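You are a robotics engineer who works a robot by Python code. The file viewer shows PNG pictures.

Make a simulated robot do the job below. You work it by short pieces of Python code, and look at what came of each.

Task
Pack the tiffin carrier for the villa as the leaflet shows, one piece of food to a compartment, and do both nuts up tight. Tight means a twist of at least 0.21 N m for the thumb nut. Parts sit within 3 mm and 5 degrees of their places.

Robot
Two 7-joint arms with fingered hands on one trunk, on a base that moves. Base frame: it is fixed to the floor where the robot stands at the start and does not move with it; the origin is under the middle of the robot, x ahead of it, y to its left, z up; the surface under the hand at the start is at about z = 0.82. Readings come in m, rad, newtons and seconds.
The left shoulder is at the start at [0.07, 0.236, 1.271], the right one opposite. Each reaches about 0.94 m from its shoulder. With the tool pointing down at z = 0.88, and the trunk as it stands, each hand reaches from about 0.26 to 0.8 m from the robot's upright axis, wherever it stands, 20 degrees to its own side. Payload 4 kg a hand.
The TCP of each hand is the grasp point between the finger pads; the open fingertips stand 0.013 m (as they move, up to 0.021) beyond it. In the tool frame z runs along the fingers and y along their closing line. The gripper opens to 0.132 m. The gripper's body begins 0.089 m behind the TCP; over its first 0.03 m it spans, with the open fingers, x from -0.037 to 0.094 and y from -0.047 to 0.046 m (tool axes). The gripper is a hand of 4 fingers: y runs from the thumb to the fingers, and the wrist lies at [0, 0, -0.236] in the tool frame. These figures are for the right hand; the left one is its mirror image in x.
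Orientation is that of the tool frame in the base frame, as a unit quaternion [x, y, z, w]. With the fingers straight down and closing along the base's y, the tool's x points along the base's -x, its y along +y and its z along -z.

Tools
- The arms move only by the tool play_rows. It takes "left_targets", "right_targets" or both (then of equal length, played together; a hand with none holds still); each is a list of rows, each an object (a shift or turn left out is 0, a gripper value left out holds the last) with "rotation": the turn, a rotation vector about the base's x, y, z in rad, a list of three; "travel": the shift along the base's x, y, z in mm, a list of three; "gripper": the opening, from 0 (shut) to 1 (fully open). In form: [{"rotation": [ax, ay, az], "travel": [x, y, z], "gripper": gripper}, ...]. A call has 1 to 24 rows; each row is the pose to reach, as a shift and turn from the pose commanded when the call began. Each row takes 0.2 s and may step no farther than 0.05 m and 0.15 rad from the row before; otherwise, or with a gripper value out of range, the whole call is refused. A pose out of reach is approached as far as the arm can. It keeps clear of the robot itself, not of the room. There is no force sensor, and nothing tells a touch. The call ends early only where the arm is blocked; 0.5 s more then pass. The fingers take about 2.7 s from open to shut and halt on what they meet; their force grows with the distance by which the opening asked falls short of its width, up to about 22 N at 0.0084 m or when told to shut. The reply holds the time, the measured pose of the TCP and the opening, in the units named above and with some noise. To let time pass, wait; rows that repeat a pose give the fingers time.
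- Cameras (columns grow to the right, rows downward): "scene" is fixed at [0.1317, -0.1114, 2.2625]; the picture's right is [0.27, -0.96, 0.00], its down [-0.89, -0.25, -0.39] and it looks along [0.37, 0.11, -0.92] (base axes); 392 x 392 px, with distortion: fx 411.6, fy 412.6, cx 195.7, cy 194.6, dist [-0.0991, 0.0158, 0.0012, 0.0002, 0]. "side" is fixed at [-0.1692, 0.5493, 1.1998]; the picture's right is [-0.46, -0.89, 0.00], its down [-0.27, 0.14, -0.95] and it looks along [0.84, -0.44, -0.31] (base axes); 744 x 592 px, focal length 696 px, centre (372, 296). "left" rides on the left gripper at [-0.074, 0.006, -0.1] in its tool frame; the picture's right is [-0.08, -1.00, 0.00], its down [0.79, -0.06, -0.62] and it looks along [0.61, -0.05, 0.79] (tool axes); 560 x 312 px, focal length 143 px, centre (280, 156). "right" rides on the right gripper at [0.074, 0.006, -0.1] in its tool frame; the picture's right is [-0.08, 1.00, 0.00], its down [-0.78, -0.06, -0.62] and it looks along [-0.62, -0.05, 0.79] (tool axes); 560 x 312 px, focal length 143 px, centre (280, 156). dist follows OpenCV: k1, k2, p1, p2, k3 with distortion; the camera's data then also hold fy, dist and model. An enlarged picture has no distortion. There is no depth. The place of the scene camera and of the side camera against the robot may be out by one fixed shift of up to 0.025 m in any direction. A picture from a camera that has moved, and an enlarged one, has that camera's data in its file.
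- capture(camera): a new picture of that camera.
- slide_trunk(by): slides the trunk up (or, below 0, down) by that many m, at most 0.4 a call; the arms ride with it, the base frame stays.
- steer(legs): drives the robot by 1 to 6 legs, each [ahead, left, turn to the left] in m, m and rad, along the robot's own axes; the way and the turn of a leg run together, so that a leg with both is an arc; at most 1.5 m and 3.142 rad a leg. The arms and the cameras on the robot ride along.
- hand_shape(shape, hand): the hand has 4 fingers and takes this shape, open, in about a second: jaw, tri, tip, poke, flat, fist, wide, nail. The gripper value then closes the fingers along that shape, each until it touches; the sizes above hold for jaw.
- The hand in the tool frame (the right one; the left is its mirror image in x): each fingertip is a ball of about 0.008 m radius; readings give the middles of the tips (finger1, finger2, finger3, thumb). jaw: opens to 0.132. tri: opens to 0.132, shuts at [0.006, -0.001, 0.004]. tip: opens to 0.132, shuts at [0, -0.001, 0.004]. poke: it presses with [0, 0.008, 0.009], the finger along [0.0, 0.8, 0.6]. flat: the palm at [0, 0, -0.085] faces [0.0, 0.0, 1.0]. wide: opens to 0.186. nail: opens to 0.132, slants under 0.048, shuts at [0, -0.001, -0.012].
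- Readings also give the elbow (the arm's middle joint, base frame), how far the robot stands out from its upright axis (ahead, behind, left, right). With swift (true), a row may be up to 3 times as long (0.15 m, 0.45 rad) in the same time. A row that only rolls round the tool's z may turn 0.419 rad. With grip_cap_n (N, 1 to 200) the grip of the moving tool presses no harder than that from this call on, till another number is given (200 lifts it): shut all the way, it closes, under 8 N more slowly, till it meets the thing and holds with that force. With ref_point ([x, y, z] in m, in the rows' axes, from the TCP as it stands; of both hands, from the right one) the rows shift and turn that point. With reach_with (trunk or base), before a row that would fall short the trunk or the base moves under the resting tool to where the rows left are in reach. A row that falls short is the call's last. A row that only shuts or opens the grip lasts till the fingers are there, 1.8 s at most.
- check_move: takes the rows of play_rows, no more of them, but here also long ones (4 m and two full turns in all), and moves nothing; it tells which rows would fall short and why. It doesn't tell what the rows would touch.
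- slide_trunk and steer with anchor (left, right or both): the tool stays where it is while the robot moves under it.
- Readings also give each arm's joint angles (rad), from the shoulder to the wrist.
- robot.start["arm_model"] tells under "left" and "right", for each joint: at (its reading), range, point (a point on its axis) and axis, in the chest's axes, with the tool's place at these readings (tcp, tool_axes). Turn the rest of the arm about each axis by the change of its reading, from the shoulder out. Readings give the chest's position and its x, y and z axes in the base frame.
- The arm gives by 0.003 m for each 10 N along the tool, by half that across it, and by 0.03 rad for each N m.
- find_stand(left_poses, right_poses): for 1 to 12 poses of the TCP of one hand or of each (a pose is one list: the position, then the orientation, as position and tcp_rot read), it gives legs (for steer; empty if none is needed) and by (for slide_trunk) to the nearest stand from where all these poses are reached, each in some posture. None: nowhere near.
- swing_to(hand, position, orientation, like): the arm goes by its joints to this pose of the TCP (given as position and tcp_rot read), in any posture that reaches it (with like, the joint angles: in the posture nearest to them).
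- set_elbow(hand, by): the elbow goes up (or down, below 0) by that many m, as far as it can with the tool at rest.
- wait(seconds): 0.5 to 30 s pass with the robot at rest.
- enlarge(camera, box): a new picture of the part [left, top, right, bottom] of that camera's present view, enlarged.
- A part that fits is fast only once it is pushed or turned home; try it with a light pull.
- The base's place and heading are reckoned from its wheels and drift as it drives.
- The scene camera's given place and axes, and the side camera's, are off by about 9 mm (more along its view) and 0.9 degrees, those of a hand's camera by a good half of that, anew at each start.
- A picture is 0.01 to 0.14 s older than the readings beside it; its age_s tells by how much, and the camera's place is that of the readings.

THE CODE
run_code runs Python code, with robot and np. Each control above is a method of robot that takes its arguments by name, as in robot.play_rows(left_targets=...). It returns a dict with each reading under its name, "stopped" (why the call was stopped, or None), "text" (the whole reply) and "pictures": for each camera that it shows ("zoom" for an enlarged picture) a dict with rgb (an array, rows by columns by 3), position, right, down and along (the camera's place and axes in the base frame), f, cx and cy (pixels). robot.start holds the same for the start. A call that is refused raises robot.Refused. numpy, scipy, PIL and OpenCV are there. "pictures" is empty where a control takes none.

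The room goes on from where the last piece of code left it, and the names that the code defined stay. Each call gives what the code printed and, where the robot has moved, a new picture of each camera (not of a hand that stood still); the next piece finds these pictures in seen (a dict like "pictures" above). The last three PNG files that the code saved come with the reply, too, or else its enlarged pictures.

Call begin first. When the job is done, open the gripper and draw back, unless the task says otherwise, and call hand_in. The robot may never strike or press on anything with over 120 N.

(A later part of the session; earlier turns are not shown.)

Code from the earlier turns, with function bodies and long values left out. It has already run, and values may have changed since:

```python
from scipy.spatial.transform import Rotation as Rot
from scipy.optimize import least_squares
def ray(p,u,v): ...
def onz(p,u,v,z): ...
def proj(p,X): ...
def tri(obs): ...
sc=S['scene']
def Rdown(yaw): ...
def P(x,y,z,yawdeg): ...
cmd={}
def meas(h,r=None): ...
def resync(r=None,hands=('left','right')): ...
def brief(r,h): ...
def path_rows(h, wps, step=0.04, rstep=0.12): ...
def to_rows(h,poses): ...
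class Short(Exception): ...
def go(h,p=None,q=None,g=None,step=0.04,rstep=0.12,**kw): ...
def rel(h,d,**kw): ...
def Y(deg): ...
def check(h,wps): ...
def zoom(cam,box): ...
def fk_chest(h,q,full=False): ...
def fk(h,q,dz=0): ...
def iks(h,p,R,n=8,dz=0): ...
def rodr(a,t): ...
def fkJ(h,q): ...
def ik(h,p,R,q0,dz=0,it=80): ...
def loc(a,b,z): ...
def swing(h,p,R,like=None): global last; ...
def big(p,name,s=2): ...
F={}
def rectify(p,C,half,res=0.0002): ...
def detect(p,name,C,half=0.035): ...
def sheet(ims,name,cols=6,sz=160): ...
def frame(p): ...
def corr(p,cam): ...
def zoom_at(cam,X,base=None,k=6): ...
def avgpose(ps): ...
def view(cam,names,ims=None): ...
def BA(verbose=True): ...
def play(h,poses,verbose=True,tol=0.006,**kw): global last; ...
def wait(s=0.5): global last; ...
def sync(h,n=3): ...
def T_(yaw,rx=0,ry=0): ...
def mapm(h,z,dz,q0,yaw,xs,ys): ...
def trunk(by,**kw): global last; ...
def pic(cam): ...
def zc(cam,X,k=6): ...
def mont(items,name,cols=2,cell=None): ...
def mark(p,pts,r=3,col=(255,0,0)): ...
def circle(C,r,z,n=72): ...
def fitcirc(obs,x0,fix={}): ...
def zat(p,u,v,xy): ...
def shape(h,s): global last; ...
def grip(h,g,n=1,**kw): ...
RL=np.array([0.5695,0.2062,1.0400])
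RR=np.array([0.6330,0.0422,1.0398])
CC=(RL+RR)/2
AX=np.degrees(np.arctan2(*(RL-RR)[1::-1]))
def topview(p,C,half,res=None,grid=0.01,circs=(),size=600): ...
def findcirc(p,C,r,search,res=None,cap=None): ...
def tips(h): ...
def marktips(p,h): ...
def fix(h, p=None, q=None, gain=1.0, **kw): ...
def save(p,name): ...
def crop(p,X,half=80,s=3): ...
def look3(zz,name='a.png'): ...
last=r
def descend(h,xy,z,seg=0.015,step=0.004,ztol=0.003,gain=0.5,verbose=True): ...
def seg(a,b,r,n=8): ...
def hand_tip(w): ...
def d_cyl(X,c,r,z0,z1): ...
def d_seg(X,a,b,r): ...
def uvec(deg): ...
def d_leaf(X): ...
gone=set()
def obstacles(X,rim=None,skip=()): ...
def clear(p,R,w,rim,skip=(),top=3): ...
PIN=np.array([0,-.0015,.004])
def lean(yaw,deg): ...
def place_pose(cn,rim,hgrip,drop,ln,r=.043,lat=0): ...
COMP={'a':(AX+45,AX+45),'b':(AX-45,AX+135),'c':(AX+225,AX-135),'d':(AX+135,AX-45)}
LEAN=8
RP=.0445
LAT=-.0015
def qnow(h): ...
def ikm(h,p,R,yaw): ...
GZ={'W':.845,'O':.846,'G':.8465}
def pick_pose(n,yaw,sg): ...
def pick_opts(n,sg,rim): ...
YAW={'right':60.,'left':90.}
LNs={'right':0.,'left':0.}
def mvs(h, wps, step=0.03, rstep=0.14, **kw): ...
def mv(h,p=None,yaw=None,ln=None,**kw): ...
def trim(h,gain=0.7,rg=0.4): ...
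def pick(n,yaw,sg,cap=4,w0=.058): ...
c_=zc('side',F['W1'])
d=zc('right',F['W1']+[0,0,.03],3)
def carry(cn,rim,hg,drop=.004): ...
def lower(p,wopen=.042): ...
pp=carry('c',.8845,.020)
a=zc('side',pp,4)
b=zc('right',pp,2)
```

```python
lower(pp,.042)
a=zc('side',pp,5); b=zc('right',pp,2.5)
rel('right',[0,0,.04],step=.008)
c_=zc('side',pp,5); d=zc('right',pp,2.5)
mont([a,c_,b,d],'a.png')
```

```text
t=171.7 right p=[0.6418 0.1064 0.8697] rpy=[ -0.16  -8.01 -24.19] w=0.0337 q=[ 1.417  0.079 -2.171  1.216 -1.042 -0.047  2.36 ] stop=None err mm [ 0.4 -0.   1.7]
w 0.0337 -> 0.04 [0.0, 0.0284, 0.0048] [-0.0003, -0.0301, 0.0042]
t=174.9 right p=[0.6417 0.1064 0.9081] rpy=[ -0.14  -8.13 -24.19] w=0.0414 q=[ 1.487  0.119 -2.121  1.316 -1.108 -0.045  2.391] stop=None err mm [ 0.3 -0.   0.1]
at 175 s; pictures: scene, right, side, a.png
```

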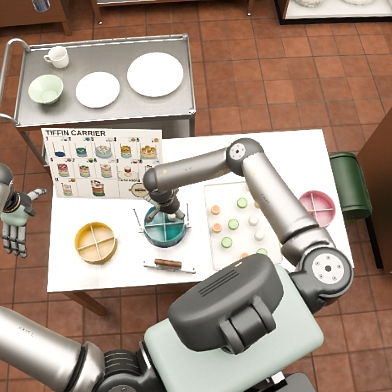

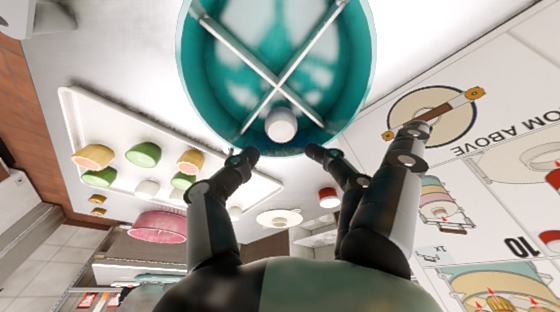

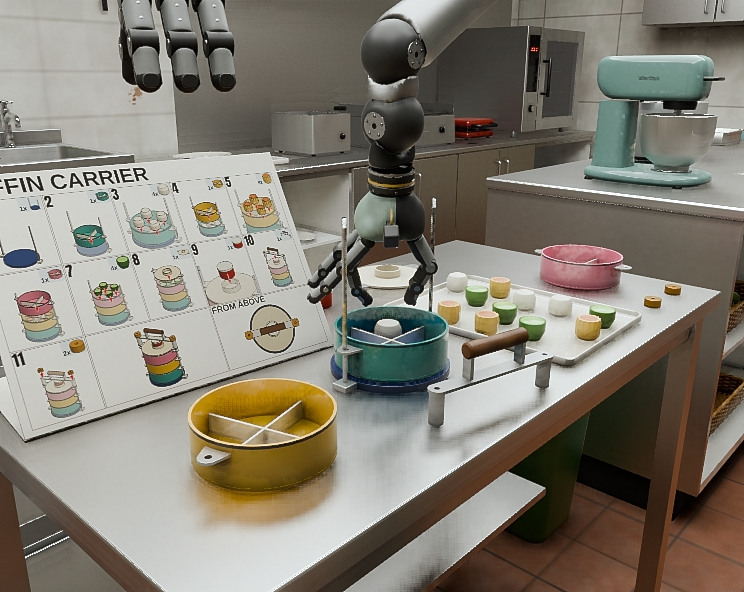

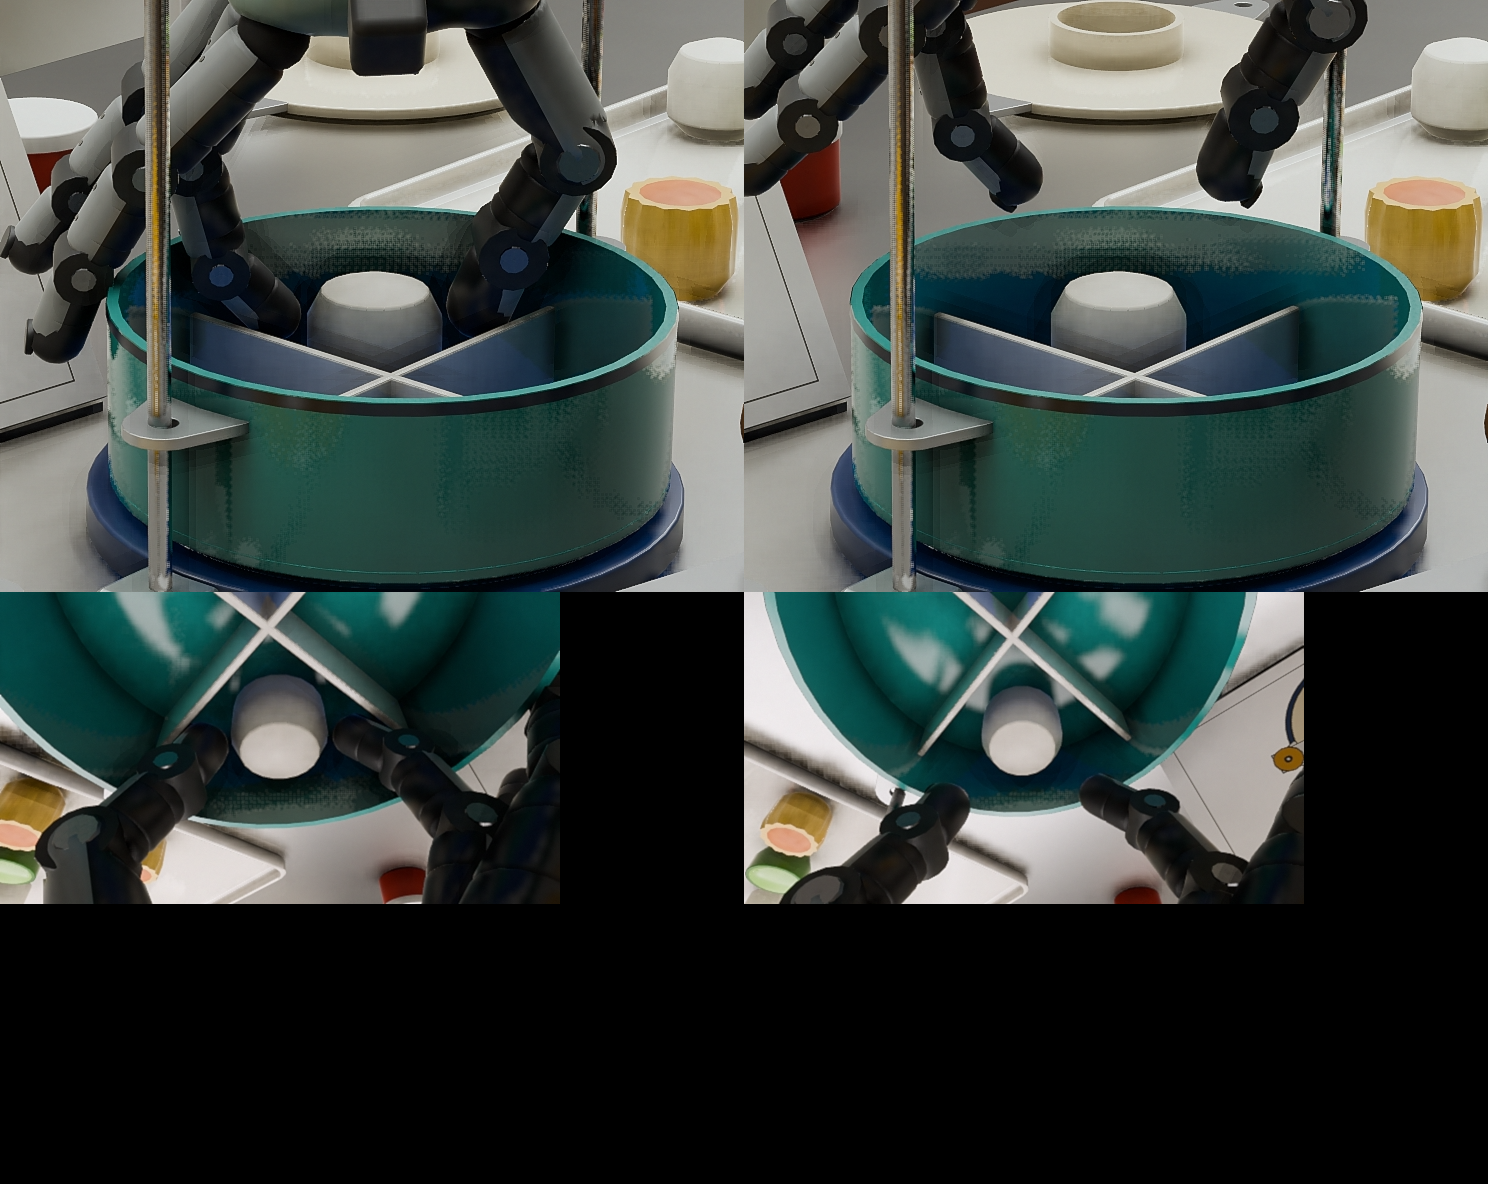

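```python
mv('right',np.r_[pp[:2],1.09],verbose=False)
def rods(name='r.png'):
    a=crop(zc('side',RL),RL,50,3); b=crop(zc('side',RR),RR,50,3); c_=zc('scene',RL); d=zc('scene',RR)
    mont([mark(a,[RL]),mark(b,[RR]),mark(crop(c_,RL,25,6),[RL]),mark(crop(d,RR,25,6),[RR])],name,4)
    return a,b
def tintop(rim,cam='right',k=2.6,hz=.0145):
    C=np.r_[CC[:2],rim-hz]; p=zc(cam,C,k)
    return topview(p,C,.085,size=510,circs=[(C+uvec(AX+45+90*i)*.043,.0135) for i in range(4)]+[(C,.001)])
mv('right',[CC[0]+.04,CC[1],1.09],0,0)
rods('b.png'); save(tintop(.8845),'a.png')
```

```text
t=178.2 right p=[0.6419 0.1242 1.0887] rpy=[-0.23  0.11 -0.11] w=0.0416 q=[ 1.89   0.225 -2.091  1.546 -1.131  0.321  2.046] stop=None err mm [ 0.6  0.  -1.3]
at 178 s; pictures: scene, right, side, b.png, a.png
```

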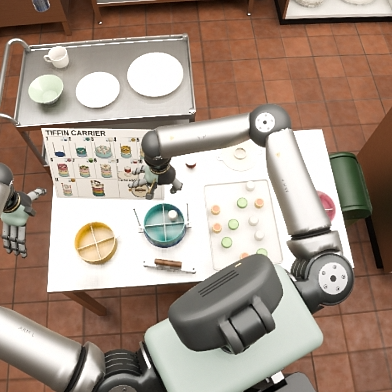

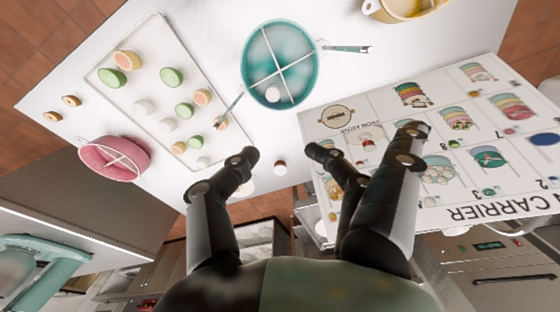

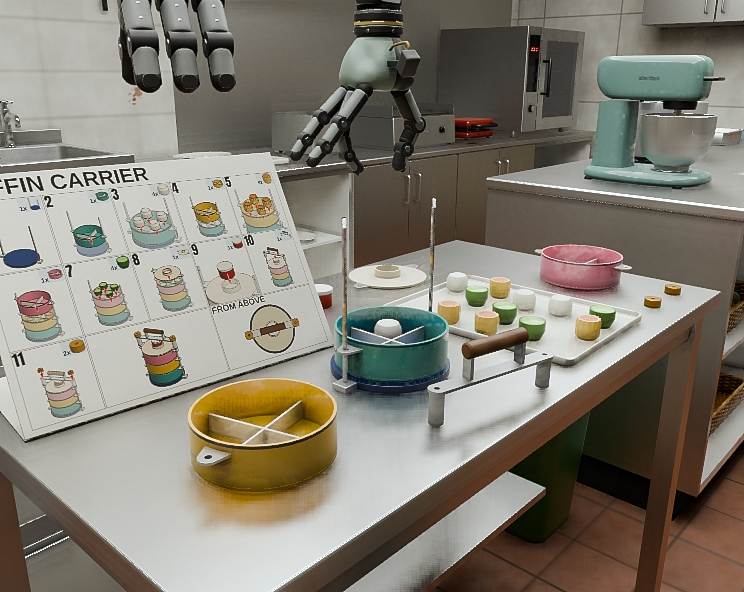

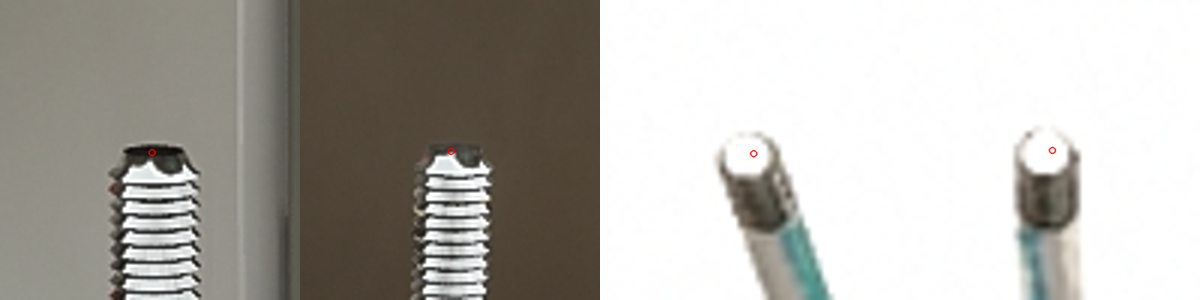

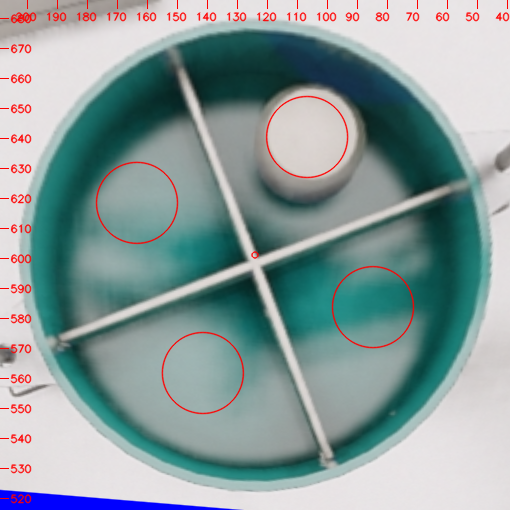

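```python
LAT=-.0007; LID=np.array([.972,-.078]); POT=np.array([.8776,.0997])
def fetch(n,yaw,sg,cap=4):
    h='right'; p,R=pick_pose(n,yaw,sg)
    if cmd[h][0][2]>1.05:
        vx=min(max(p[0],.70),.78)
        mvs(h,[([vx,-.08,1.09],yaw,sg*LEAN),([vx,-.10,1.0],None,None)],verbose=False)
    pick(n,yaw,sg,cap)
    w=last['right_grip_width']
    rel(h,[0,0,.03],step=.008,verbose=False)
    b=zc('right',F[n]+[0,0,.03],3)
    assert .028<last['right_grip_width']<.042, last['right_grip_width']
    gone.add(n); return b
def put(cn,rim,hg,wopen,drop=.005):
    pp=carry(cn,rim,hg,drop)
    assert .028<last['right_grip_width']<.042, last['right_grip_width']
    lower(pp,wopen)
    a=zc('side',pp,5); b=zc('right',pp,2.5)
    rel('right',[0,0,.032],step=.008,verbose=False)
    d=zc('right',pp,2.5)
    mv('right',np.r_[pp[:2],1.09],verbose=False)
    return a,b,d
b0=fetch('W2',-10,1)
a,b,d=put('d',.8845,.020,.042)
mont([b0,b,d],'a.png',3); save(a,'b.png')
```

```text
t=185.8 right p=[ 0.8424 -0.1458  0.8483] rpy=[ -0.02   7.94 -10.23] w=0.0574 q=[ 1.384  0.771 -2.164  1.157 -0.869  0.276  1.389] stop=None err mm [ 1.1  0.6 -0.7]
held 0.0333 [0.0002, 0.0235, 0.0051] [0.0002, -0.0266, 0.0044]
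t=197.3 right p=[0.5823 0.0854 0.9106] rpy=[ 0.06  7.89 65.95] w=0.0329 q=[ 1.529  0.103 -2.187  1.393 -1.035  0.168  0.894] stop=None err mm [-0.5  1.1  0.1]
t=199.4 right p=[0.5832 0.0839 0.8691] rpy=[ 0.07  8.05 66.52] w=0.0329 q=[ 1.445  0.068 -2.222  1.285 -0.995  0.154  0.843] stop=None err mm [ 0.4 -0.4  0.1]
w 0.0329 -> 0.0416 [-0.0009, 0.0292, 0.0048] [-0.0003, -0.0299, 0.0034]
at 204 s; pictures: scene, right, side, a.png, b.png
```

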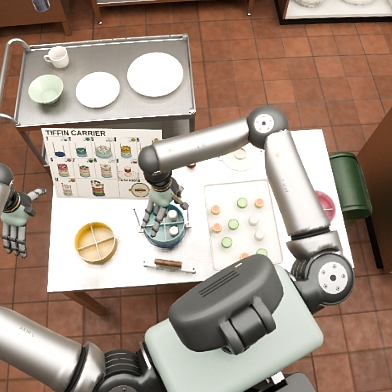

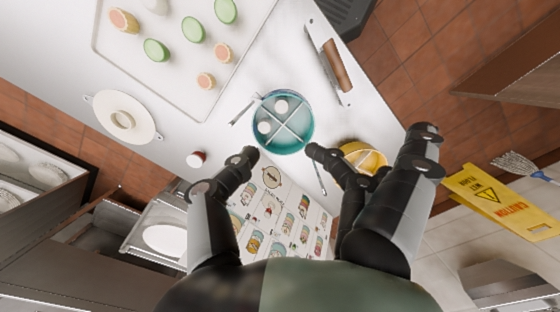

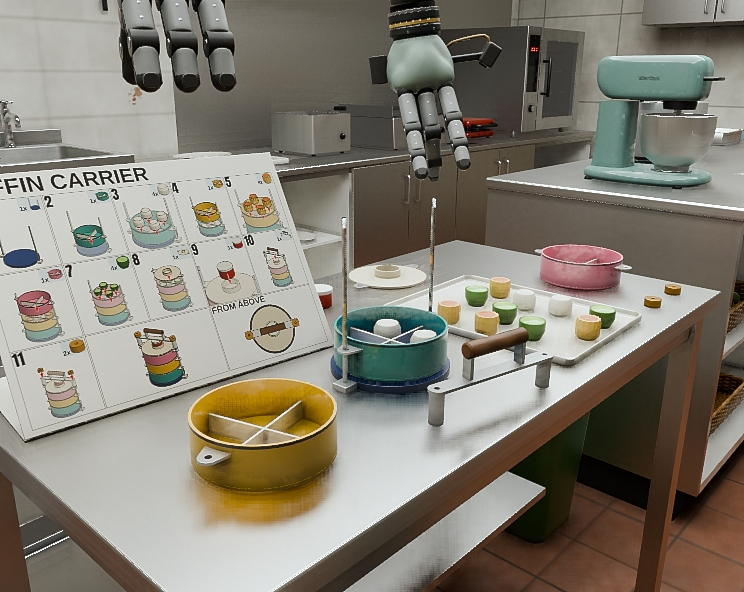

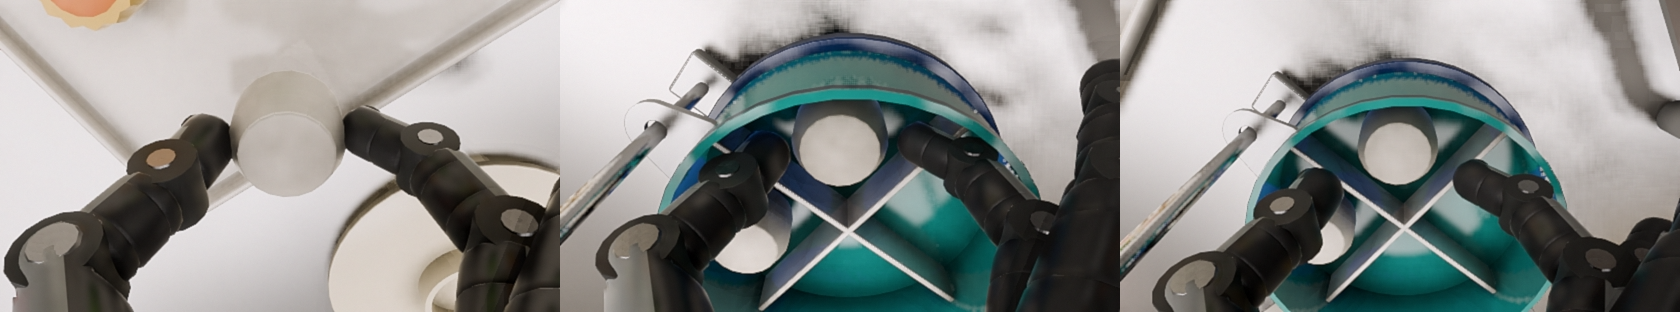

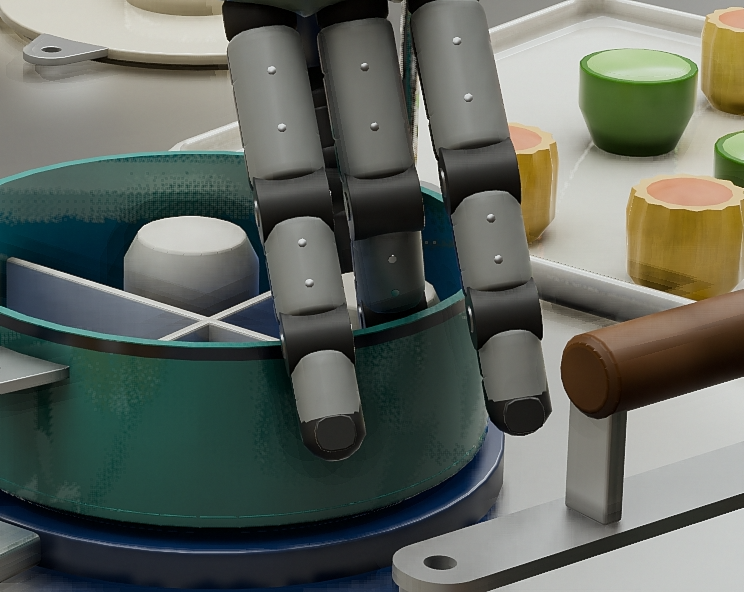

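```python
b0=fetch('W3',180,-1)
a,b,d=put('a',.8845,.020,.042)
b1=fetch('W4',205,1)
a2,b2,d2=put('b',.8845,.020,.042)
mont([b0,b,d,b1,b2,d2],'a.png',3)
mv('right',[CC[0],CC[1]-.06,1.09],250,0)
save(tintop(.8845),'b.png')
```

```text
t=213.4 right p=[ 0.7059 -0.1906  0.8482] rpy=[   0.     -8.15 -180.  ] w=0.0572 q=[ 1.368  1.    -2.138  1.721 -0.871 -0.073 -1.726] stop=None err mm [-0.5  0.  -0.8]
held 0.0338 [0.0003, 0.0239, 0.0055] [-0.0001, -0.027, 0.0034]
t=224.5 right p=[0.5599 0.1412 0.9107] rpy=[ -0.24  -7.67 155.96] w=0.0335 q=[ 1.44   0.164 -1.998  1.37  -1.004  0.049 -0.764] stop=None err mm [-0.8 -0.   0.2]
t=226.7 right p=[0.5611 0.1406 0.8691] rpy=[  0.26  -7.92 156.26] w=0.0335 q=[ 1.365  0.126 -2.035  1.262 -0.951  0.051 -0.824] stop=None err mm [ 0.4 -0.6  0.1]
w 0.0335 -> 0.0403 [0.0001, 0.0283, 0.0051] [0.0004, -0.0292, 0.004]
t=239.8 right p=[ 0.655  -0.2227  0.8492] rpy=[   0.      7.88 -154.74] w=0.0574 q=[ 1.253  1.145 -2.145  2.073 -0.737 -0.62  -2.122] stop=None err mm [-0.9  0.4  0.2]
held 0.0341 [-0.0005, 0.0234, 0.0054] [-0.0003, -0.0278, 0.0026]
t=251.7 right p=[0.6216 0.1646 0.9102] rpy=[  -0.32    7.73 -114.08] w=0.0339 q=[ 1.532  0.12  -2.147  1.347 -0.901 -0.017 -2.293] stop=None err mm [ 1.9  0.5 -0.3]
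t=253.8 right p=[0.6203 0.1647 0.8705] rpy=[  -0.06    8.27 -113.48] w=0.0339 q=[ 1.457  0.089 -2.183  1.258 -0.838 -0.037 -2.337] stop=None err mm [0.6 0.6 1.5]
w 0.0339 -> 0.0414 [-0.0001, 0.0282, 0.0051] [-0.0002, -0.03, 0.0034]
t=260.8 right p=[0.6003 0.0638 1.0908] rpy=[  -0.06    0.32 -110.2 ] w=0.0416 q=[ 1.894  0.379 -1.99   1.866 -1.197  0.194 -2.164] stop=None err mm [-1.  -0.4  0.8]
at 261 s; pictures: scene, right, side, a.png, b.png
```

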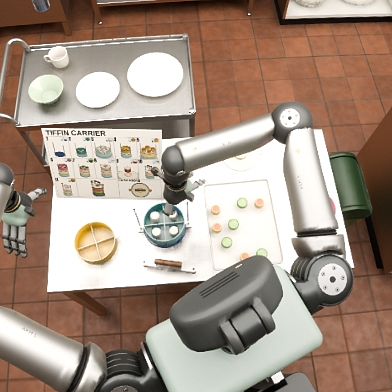

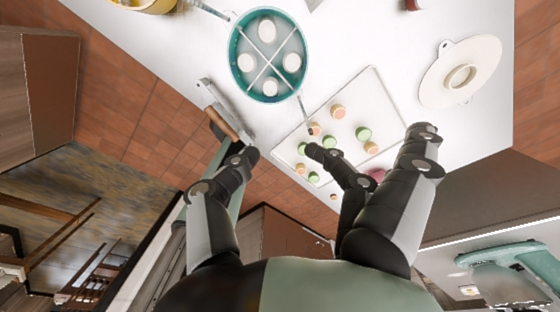

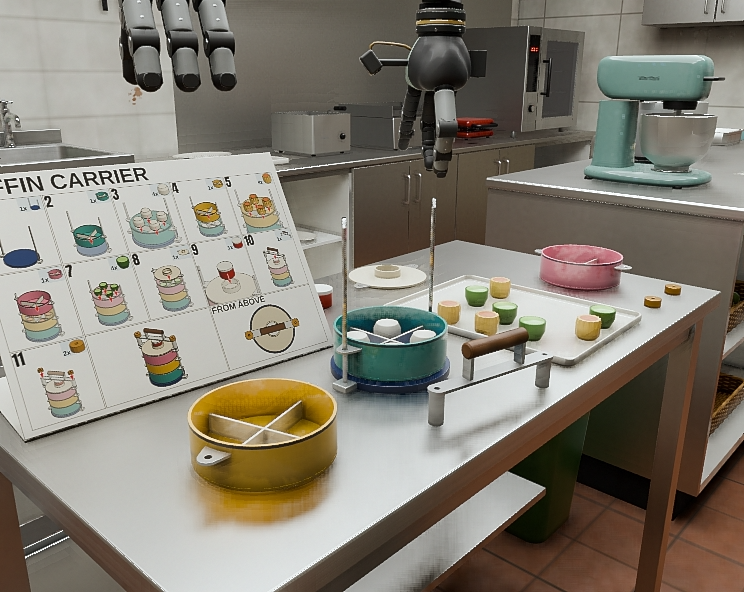

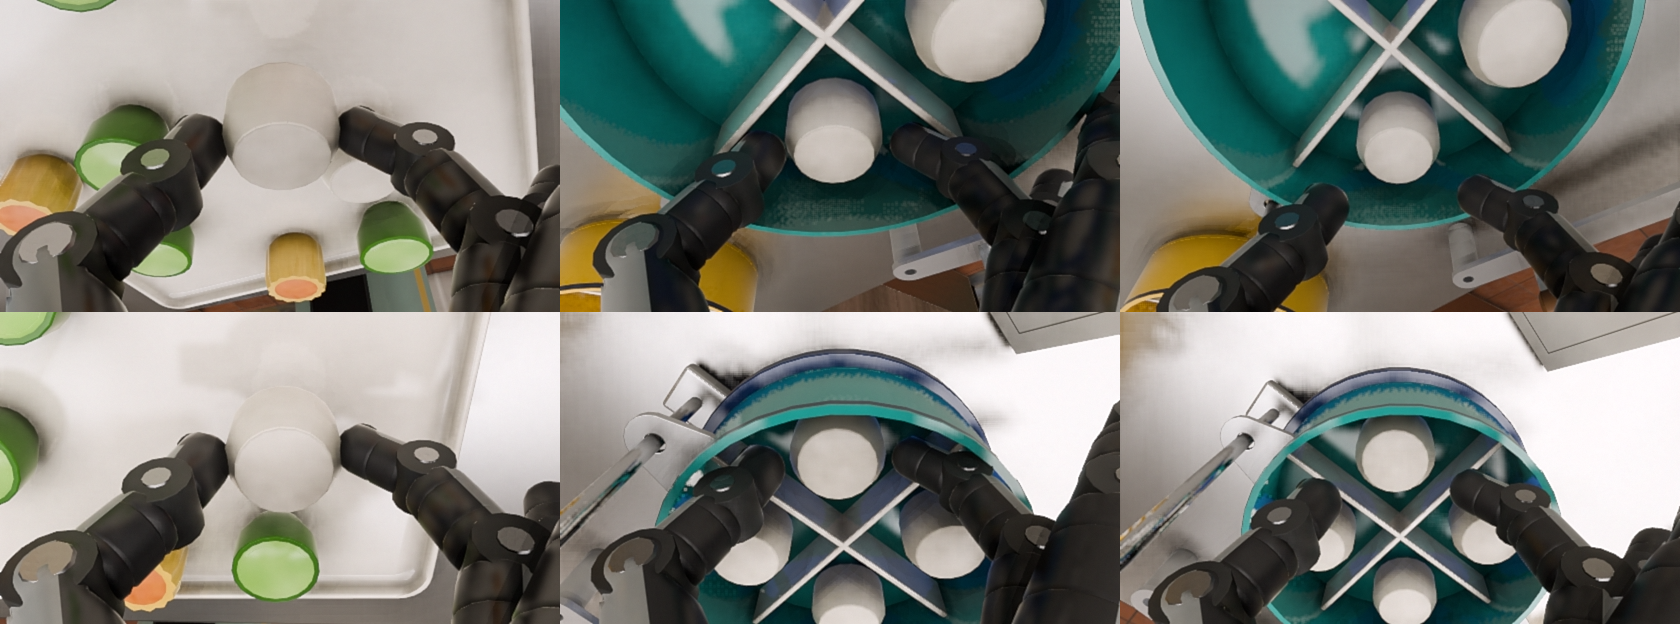

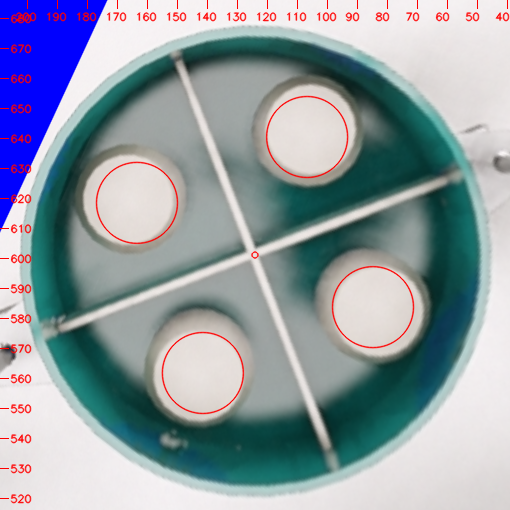

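```python
mv('right',[.68,-.07,1.12],111,0); grip('right',1.0)
YC=np.array([0.4702,0.3457])
grip('left',0.93)
mv('left',[*YC,.96],90.6,0)
trim('left'); mv('left',[*YC,.92])
p=zc('left',[*YC,.86],2.0)
pred=[np.r_[YC,.8638]+uvec(125.6)*s*.088 for s in(1,-1)]
save(topview(p,[*YC,.8725],.1,size=800,circs=[(np.r_[YC,0],.075),(np.r_[YC,0],.072)]),'a.png')
mont([topview(zc('left',c_,5),c_,.015,size=300,circs=[(c_,.0039)]) for c_ in pred],'b.png')
```

```text
t=265.4 right p=[ 0.6802 -0.0699  1.1209] rpy=[  0.06   0.32 111.1 ] w=0.0416 q=[ 2.033  0.806 -2.061  2.093 -1.292  0.199  0.03 ] stop=None err mm [0.2 0.1 0.9]
t=270.1 left p=[0.4709 0.3452 0.9602] rpy=[ 0.    0.   90.65] w=0.1721 q=[ 1.663  0.483 -2.178  1.436 -1.019  0.152 -1.321] stop=None err mm [ 0.7 -0.5  0.2]
t=271.0 left p=[0.4718 0.3449 0.9205] rpy=[ 0.16  0.16 90.65] w=0.1721 q=[ 1.583  0.452 -2.192  1.36  -0.965  0.129 -1.347] stop=None err mm [ 1.6 -0.8  0.5]
at 271 s; pictures: scene, right, left, side, a.png, b.png
```

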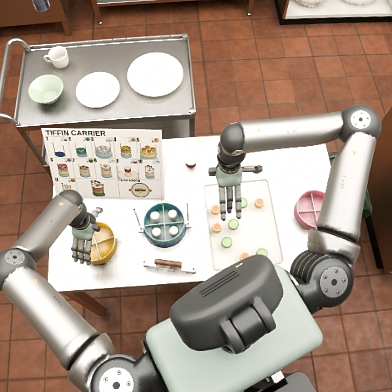

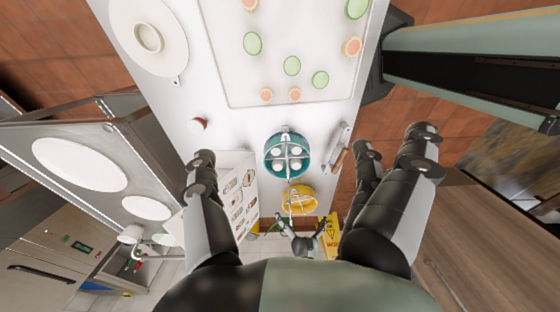

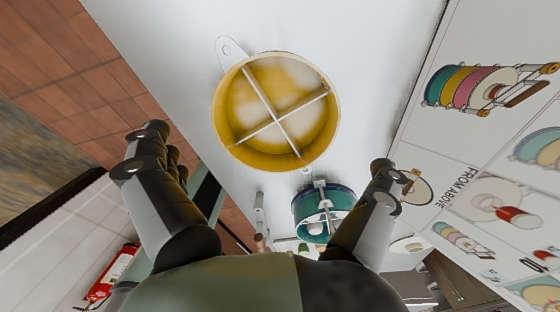

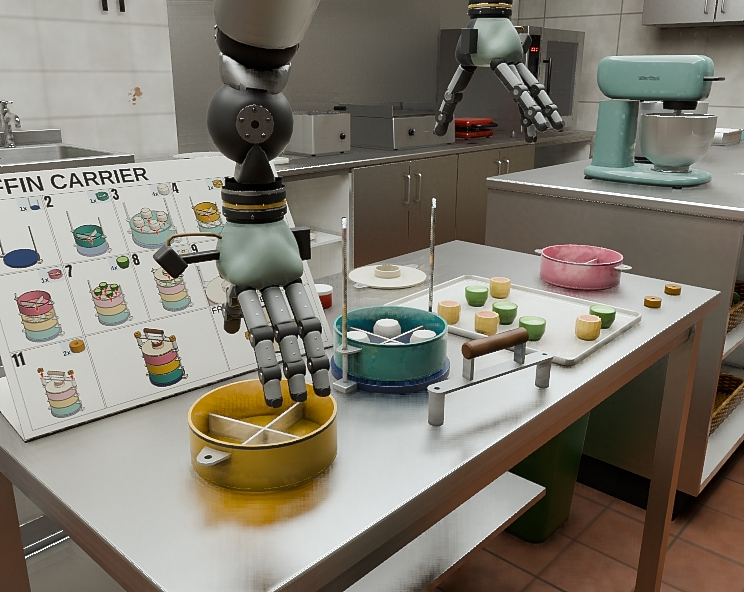

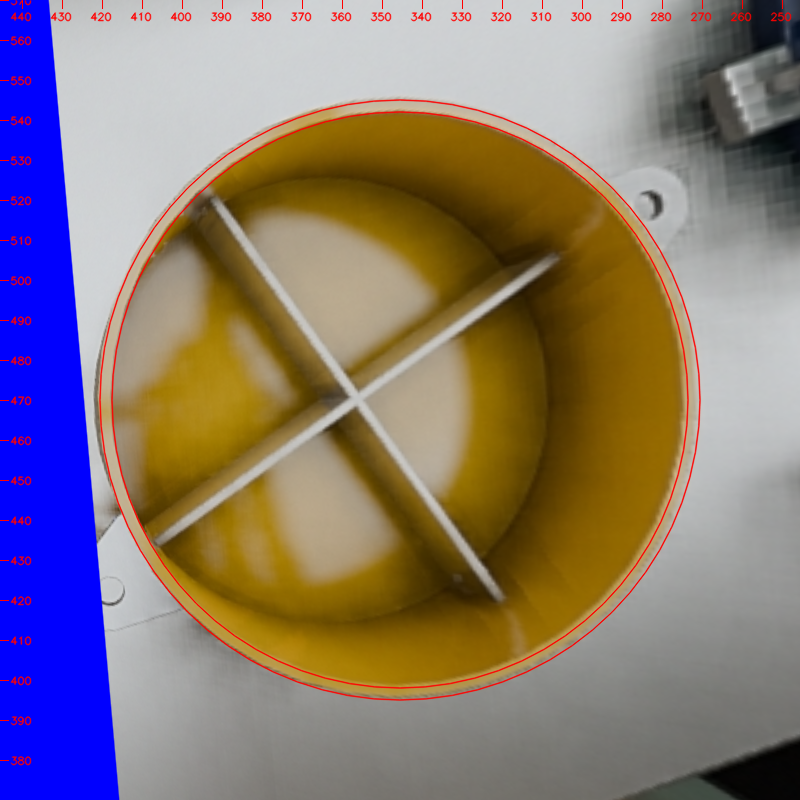

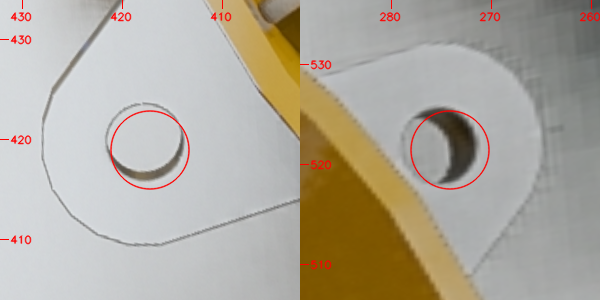

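```python
YC=np.array([0.4706,0.3462])
trim('left'); mv('left',[*YC,.88],step=.012,verbose=False)
trim('left'); mv('left',[*YC,.861],step=.007)
trim('left',.5); mv('left',[*YC,.861])
grip('left',0.84,1,grip_cap_n=20); print(last['left_grip_width'],last['left_fingertips'])
grip('left',0.70,4); print(last['left_grip_width'],last['left_fingertips'])
a=zc('side',[*YC,.86],3.5)
rel('left',[0,0,0.02],step=0.005); print(last['left_fingertips'])
b=zc('side',[*YC,.86],3.5); mont([a,b],'a.png')
```

```text
t=273.6 left p=[0.4696 0.3451 0.8608] rpy=[ 0.08  0.08 90.65] w=0.1721 q=[ 1.463  0.398 -2.215  1.223 -0.885  0.119 -1.391] stop=None err mm [-1.  -1.1 -0.2]
t=274.1 left p=[0.4701 0.3477 0.8608] rpy=[ 0.    0.   90.81] w=0.1721 q=[ 1.463  0.4   -2.215  1.222 -0.885  0.12  -1.393] stop=None err mm [-0.5  1.5 -0.2]
0.1574 [[-0.0229, 0.0856, -0.0017], [-0.0002, 0.0857, -0.0014], [0.0229, 0.0854, -0.0015], [0.0, -0.0858, -0.0031]]
0.1475 [[-0.0231, 0.0777, 0.0015], [-0.0003, 0.0803, 0.0014], [0.0231, 0.0782, 0.0021], [0.0006, -0.0828, -0.0004]]
t=278.3 left p=[0.472  0.3461 0.8816] rpy=[ 0.    0.   90.81] w=0.1468 q=[ 1.503  0.422 -2.203  1.274 -0.915  0.119 -1.381] stop=None err mm [ 1.4 -0.1  0.6]
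[[-0.0231, 0.0777, 0.0015], [-0.0003, 0.0803, 0.0014], [0.0231, 0.0782, 0.0021], [0.0006, -0.0828, -0.0004]]
at 278 s; pictures: scene, left, side, a.png
```

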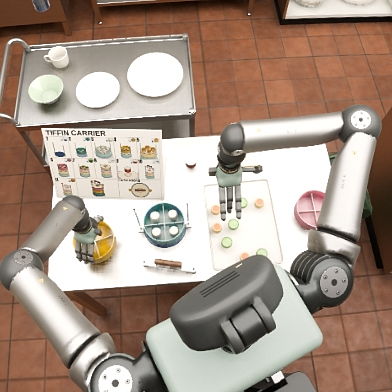

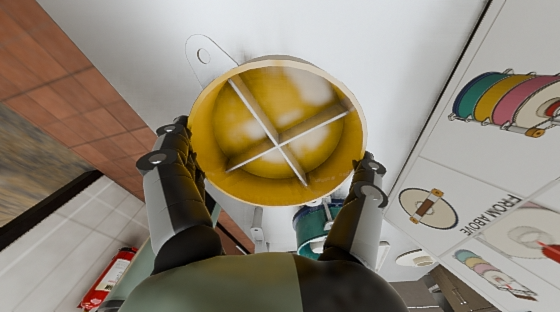

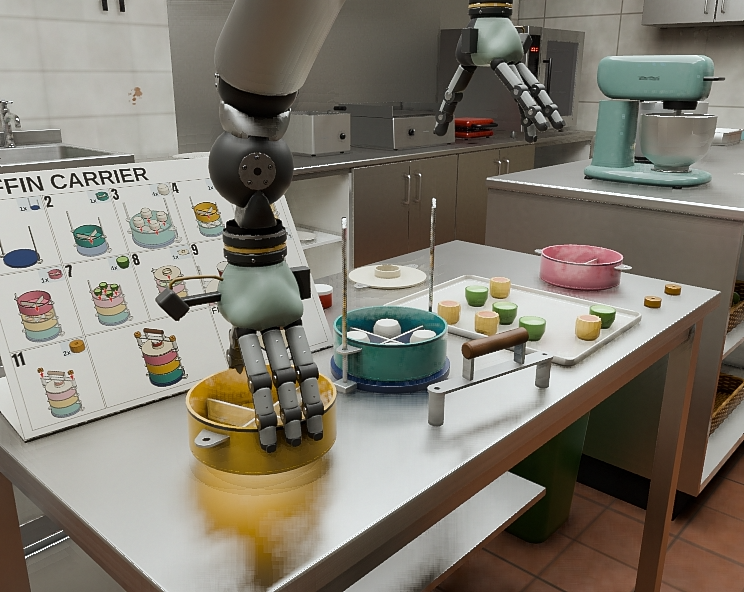

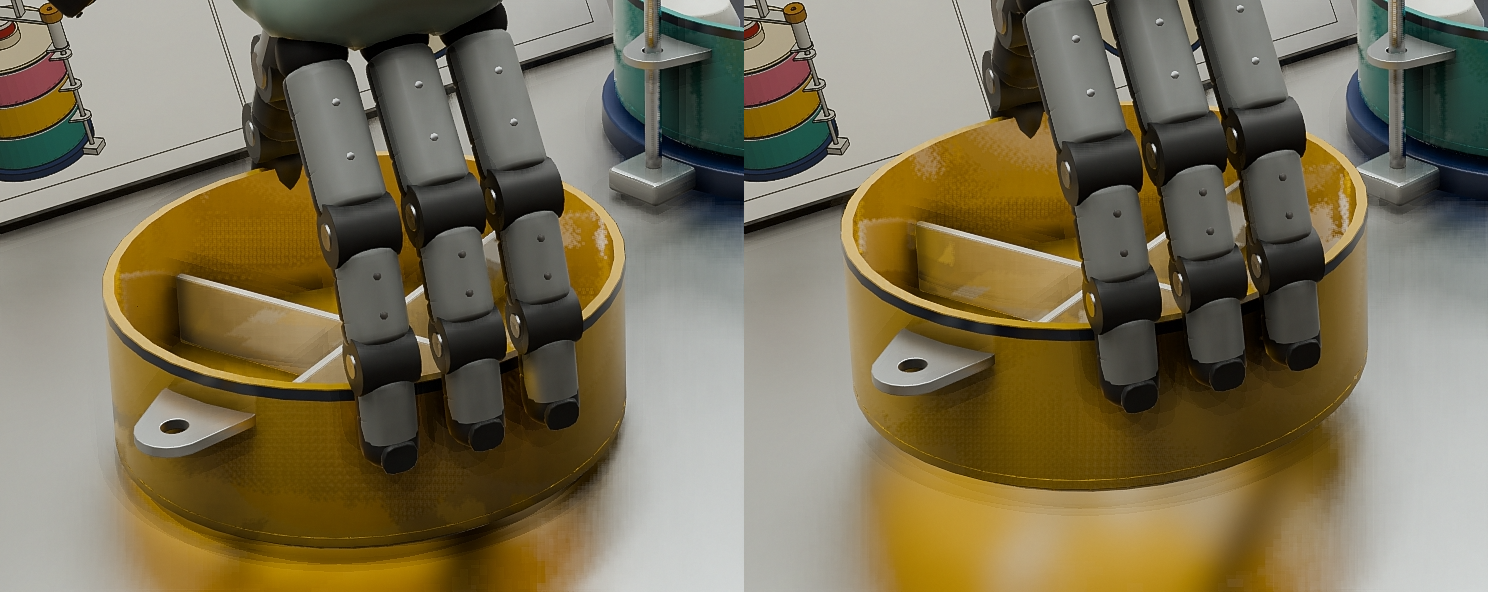

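```python
mvs('left',[([*YC,1.10],None,None),([CC[0],CC[1],1.10],76.2,None)],step=.025)
trim('left'); mv('left',[CC[0],CC[1],1.07],step=.015,verbose=False)
trim('left'); mv('left',[CC[0],CC[1],1.049],step=.01)
D=look3(1.047)
```

```text
t=282.9 left p=[0.6016 0.1242 1.1006] rpy=[ 0.27 -0.21 76.19] w=0.1444 q=[ 1.847  0.019 -1.939  1.449 -1.248  0.311 -1.119] stop=None err mm [0.3 0.  0.6]
t=285.5 left p=[0.6006 0.1248 1.0494] rpy=[ 0.05  0.25 76.03] w=0.1454 q=[ 1.766  0.005 -2.002  1.421 -1.171  0.255 -1.124] stop=None err mm [-0.7  0.6  0.4]
at 286 s; pictures: scene, left, side, a.png
```

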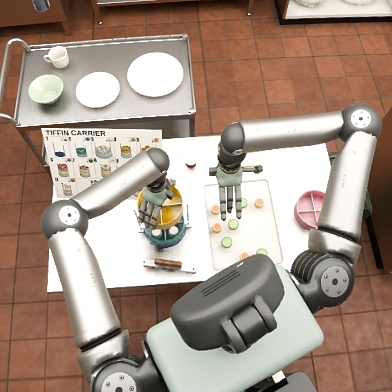

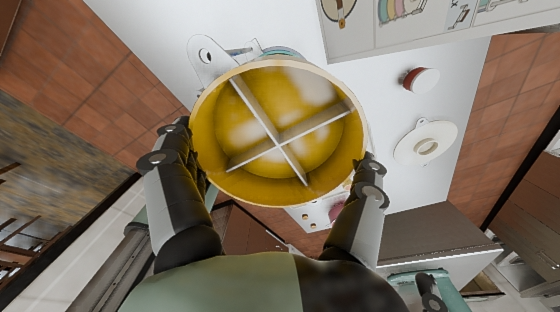

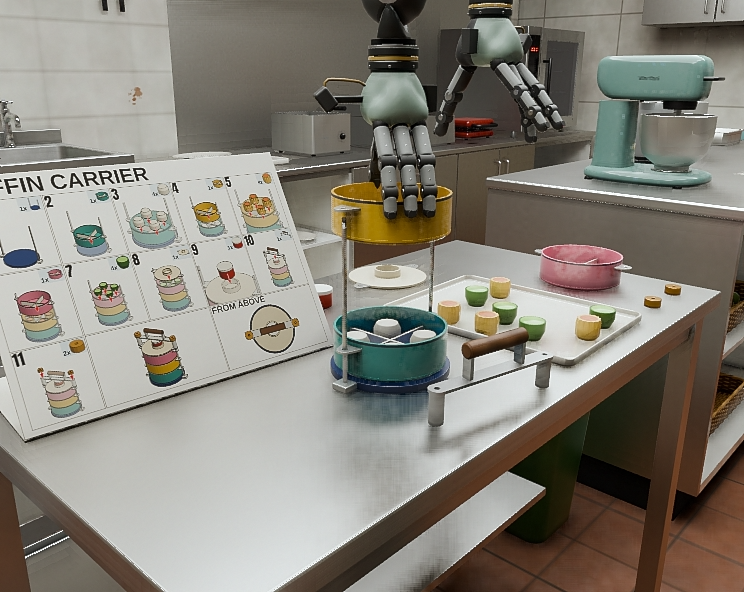

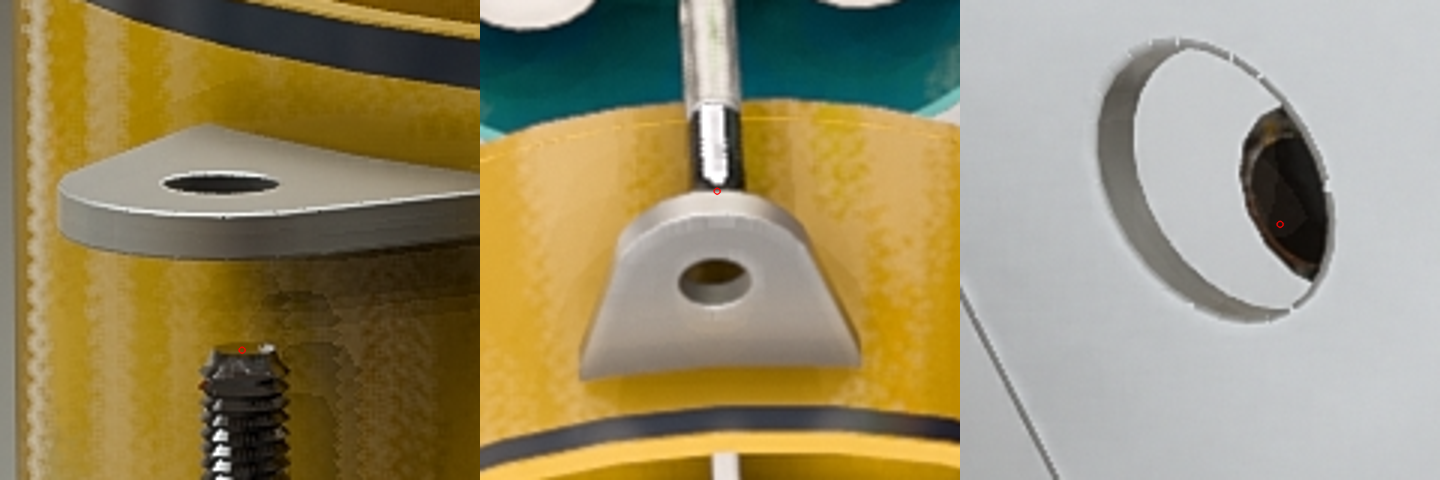

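```python
def align(hl,hr):
    c_=((hl+hr)/2-CC)[:2]; a=np.degrees(np.arctan2(*(hl-hr)[1::-1]))-AX
    print('L',np.round((hl-RL)*1000,2),'R',np.round((hr-RR)*1000,2),'dist',round(np.linalg.norm(hl-hr)*1000,2),'centre',np.round(c_*1000,2),'turn',round(a,2))
    return c_,a
def solveR(p,u,v,hl,L=.1758):
    o,d=ray(p,u,v); f=lambda t: np.linalg.norm(o+t[0]*d-hl)-L
    return o+least_squares(f,[(hl[2]-o[2])/d[2]]).x[0]*d
for uv in((256,181),(236,209)):
    hl,e=tri([(D['s'],221-3,183),(D['l'],*uv)]); print(e)
    align(hl,onz(D['r'],235,282,hl[2])); align(hl,solveR(D['r'],235,282,hl))
```

```text
[np.float64(0.0005099221404118604), np.float64(0.0005099221404118511)]
L [ 2.55  0.99 10.37] R [-0.01  2.31 10.57] dist 173.73 centre [1.27 1.65] turn -0.63
L [ 2.55  0.99 10.37] R [ 0.73  0.38 12.35] dist 175.8 centre [1.64 0.68] turn -0.63
[np.float64(2.8227839708099054e-05), np.float64(2.8227839708046395e-05)]
L [ 1.82  0.82 10.56] R [ 0.07  2.1  10.76] dist 174.04 centre [0.95 1.46] turn -0.38
L [ 1.82  0.82 10.56] R [ 0.7   0.46 12.27] dist 175.8 centre [1.26 0.64] turn -0.38
at 286 s; pictures: none, as the robot has not moved
```

```python
def nudge(h,d,dyaw=0,step=.002,**kw):
    return mv(h,cmd[h][0]+np.array(d)/1000.,YAW[h]+dyaw,step=step,**kw)
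nudge('left',[-1.3,-.7,-5],.4); wait(.5)
D=look3(1.044)
```

```text
t=286.6 left p=[0.5988 0.125  1.0449] rpy=[ 0.14  0.18 76.51] w=0.1454 q=[ 1.756  0.007 -2.005  1.422 -1.166  0.246 -1.115] stop=None err mm [-1.2  1.5  0.9]
at 287 s; pictures: scene, left, side, a.png
```

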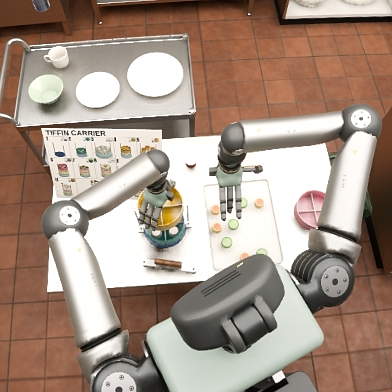

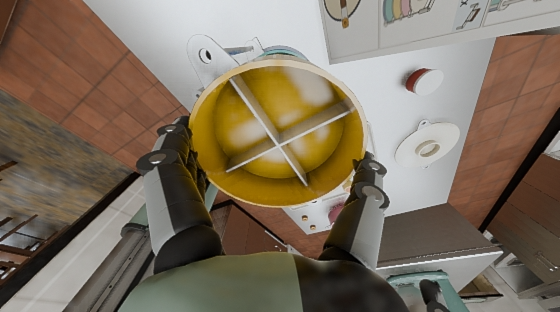

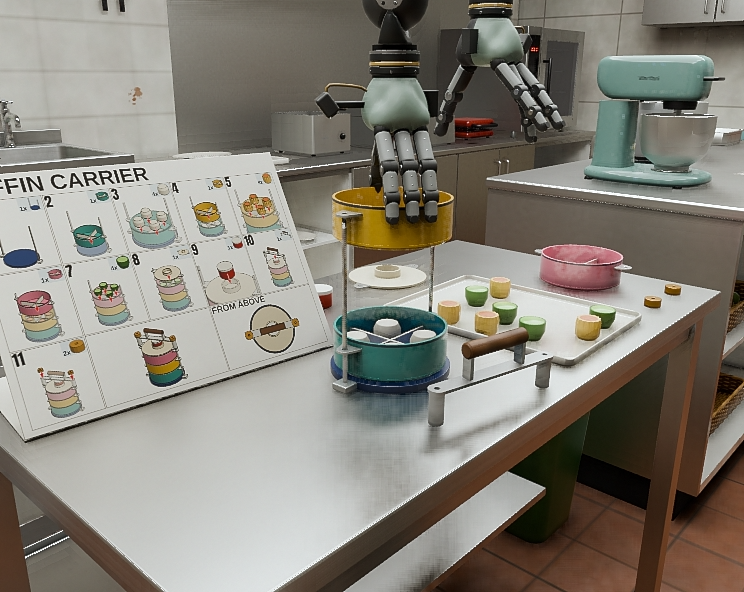

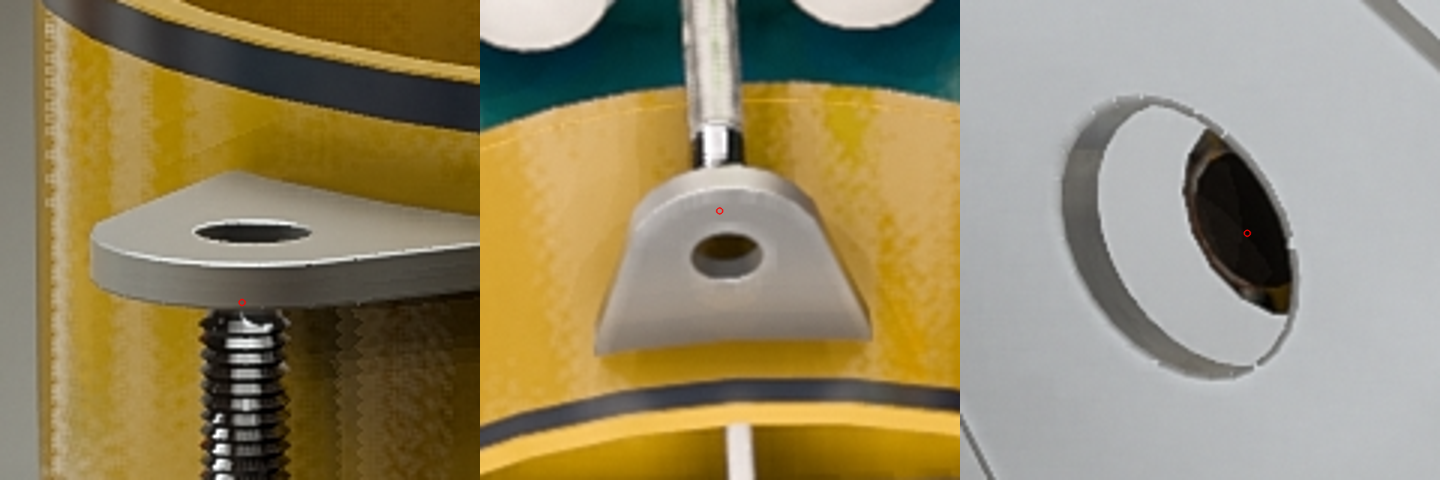

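```python
nudge('left',[.8,.1,0]); wait(.5)
nudge('left',[0,0,-6],step=.0015)
if abs(meas('left')[0][2]-cmd['left'][0][2])<.002: nudge('left',[0,0,-5],step=.0015)
wait(.5)
D=look3(1.035)
```

```text
t=287.7 left p=[0.6008 0.1233 1.0432] rpy=[ 0.14  0.18 76.51] w=0.1454 q=[ 1.756  0.005 -2.005  1.417 -1.166  0.246 -1.115] stop=None err mm [ 0.  -0.3 -0.8]
t=289.2 left p=[0.6013 0.1242 1.039 ] rpy=[ 0.14  0.18 76.51] w=0.1454 q=[ 1.747  0.003 -2.011  1.415 -1.161  0.241 -1.117] stop=None err mm [0.5 0.6 1. ]
t=290.3 left p=[0.5998 0.125  1.0337] rpy=[ 0.14  0.18 76.51] w=0.1454 q=[ 1.737  0.002 -2.016  1.41  -1.155  0.234 -1.119] stop=None err mm [-1.   1.4  0.7]
at 291 s; pictures: scene, left, side, a.png
```

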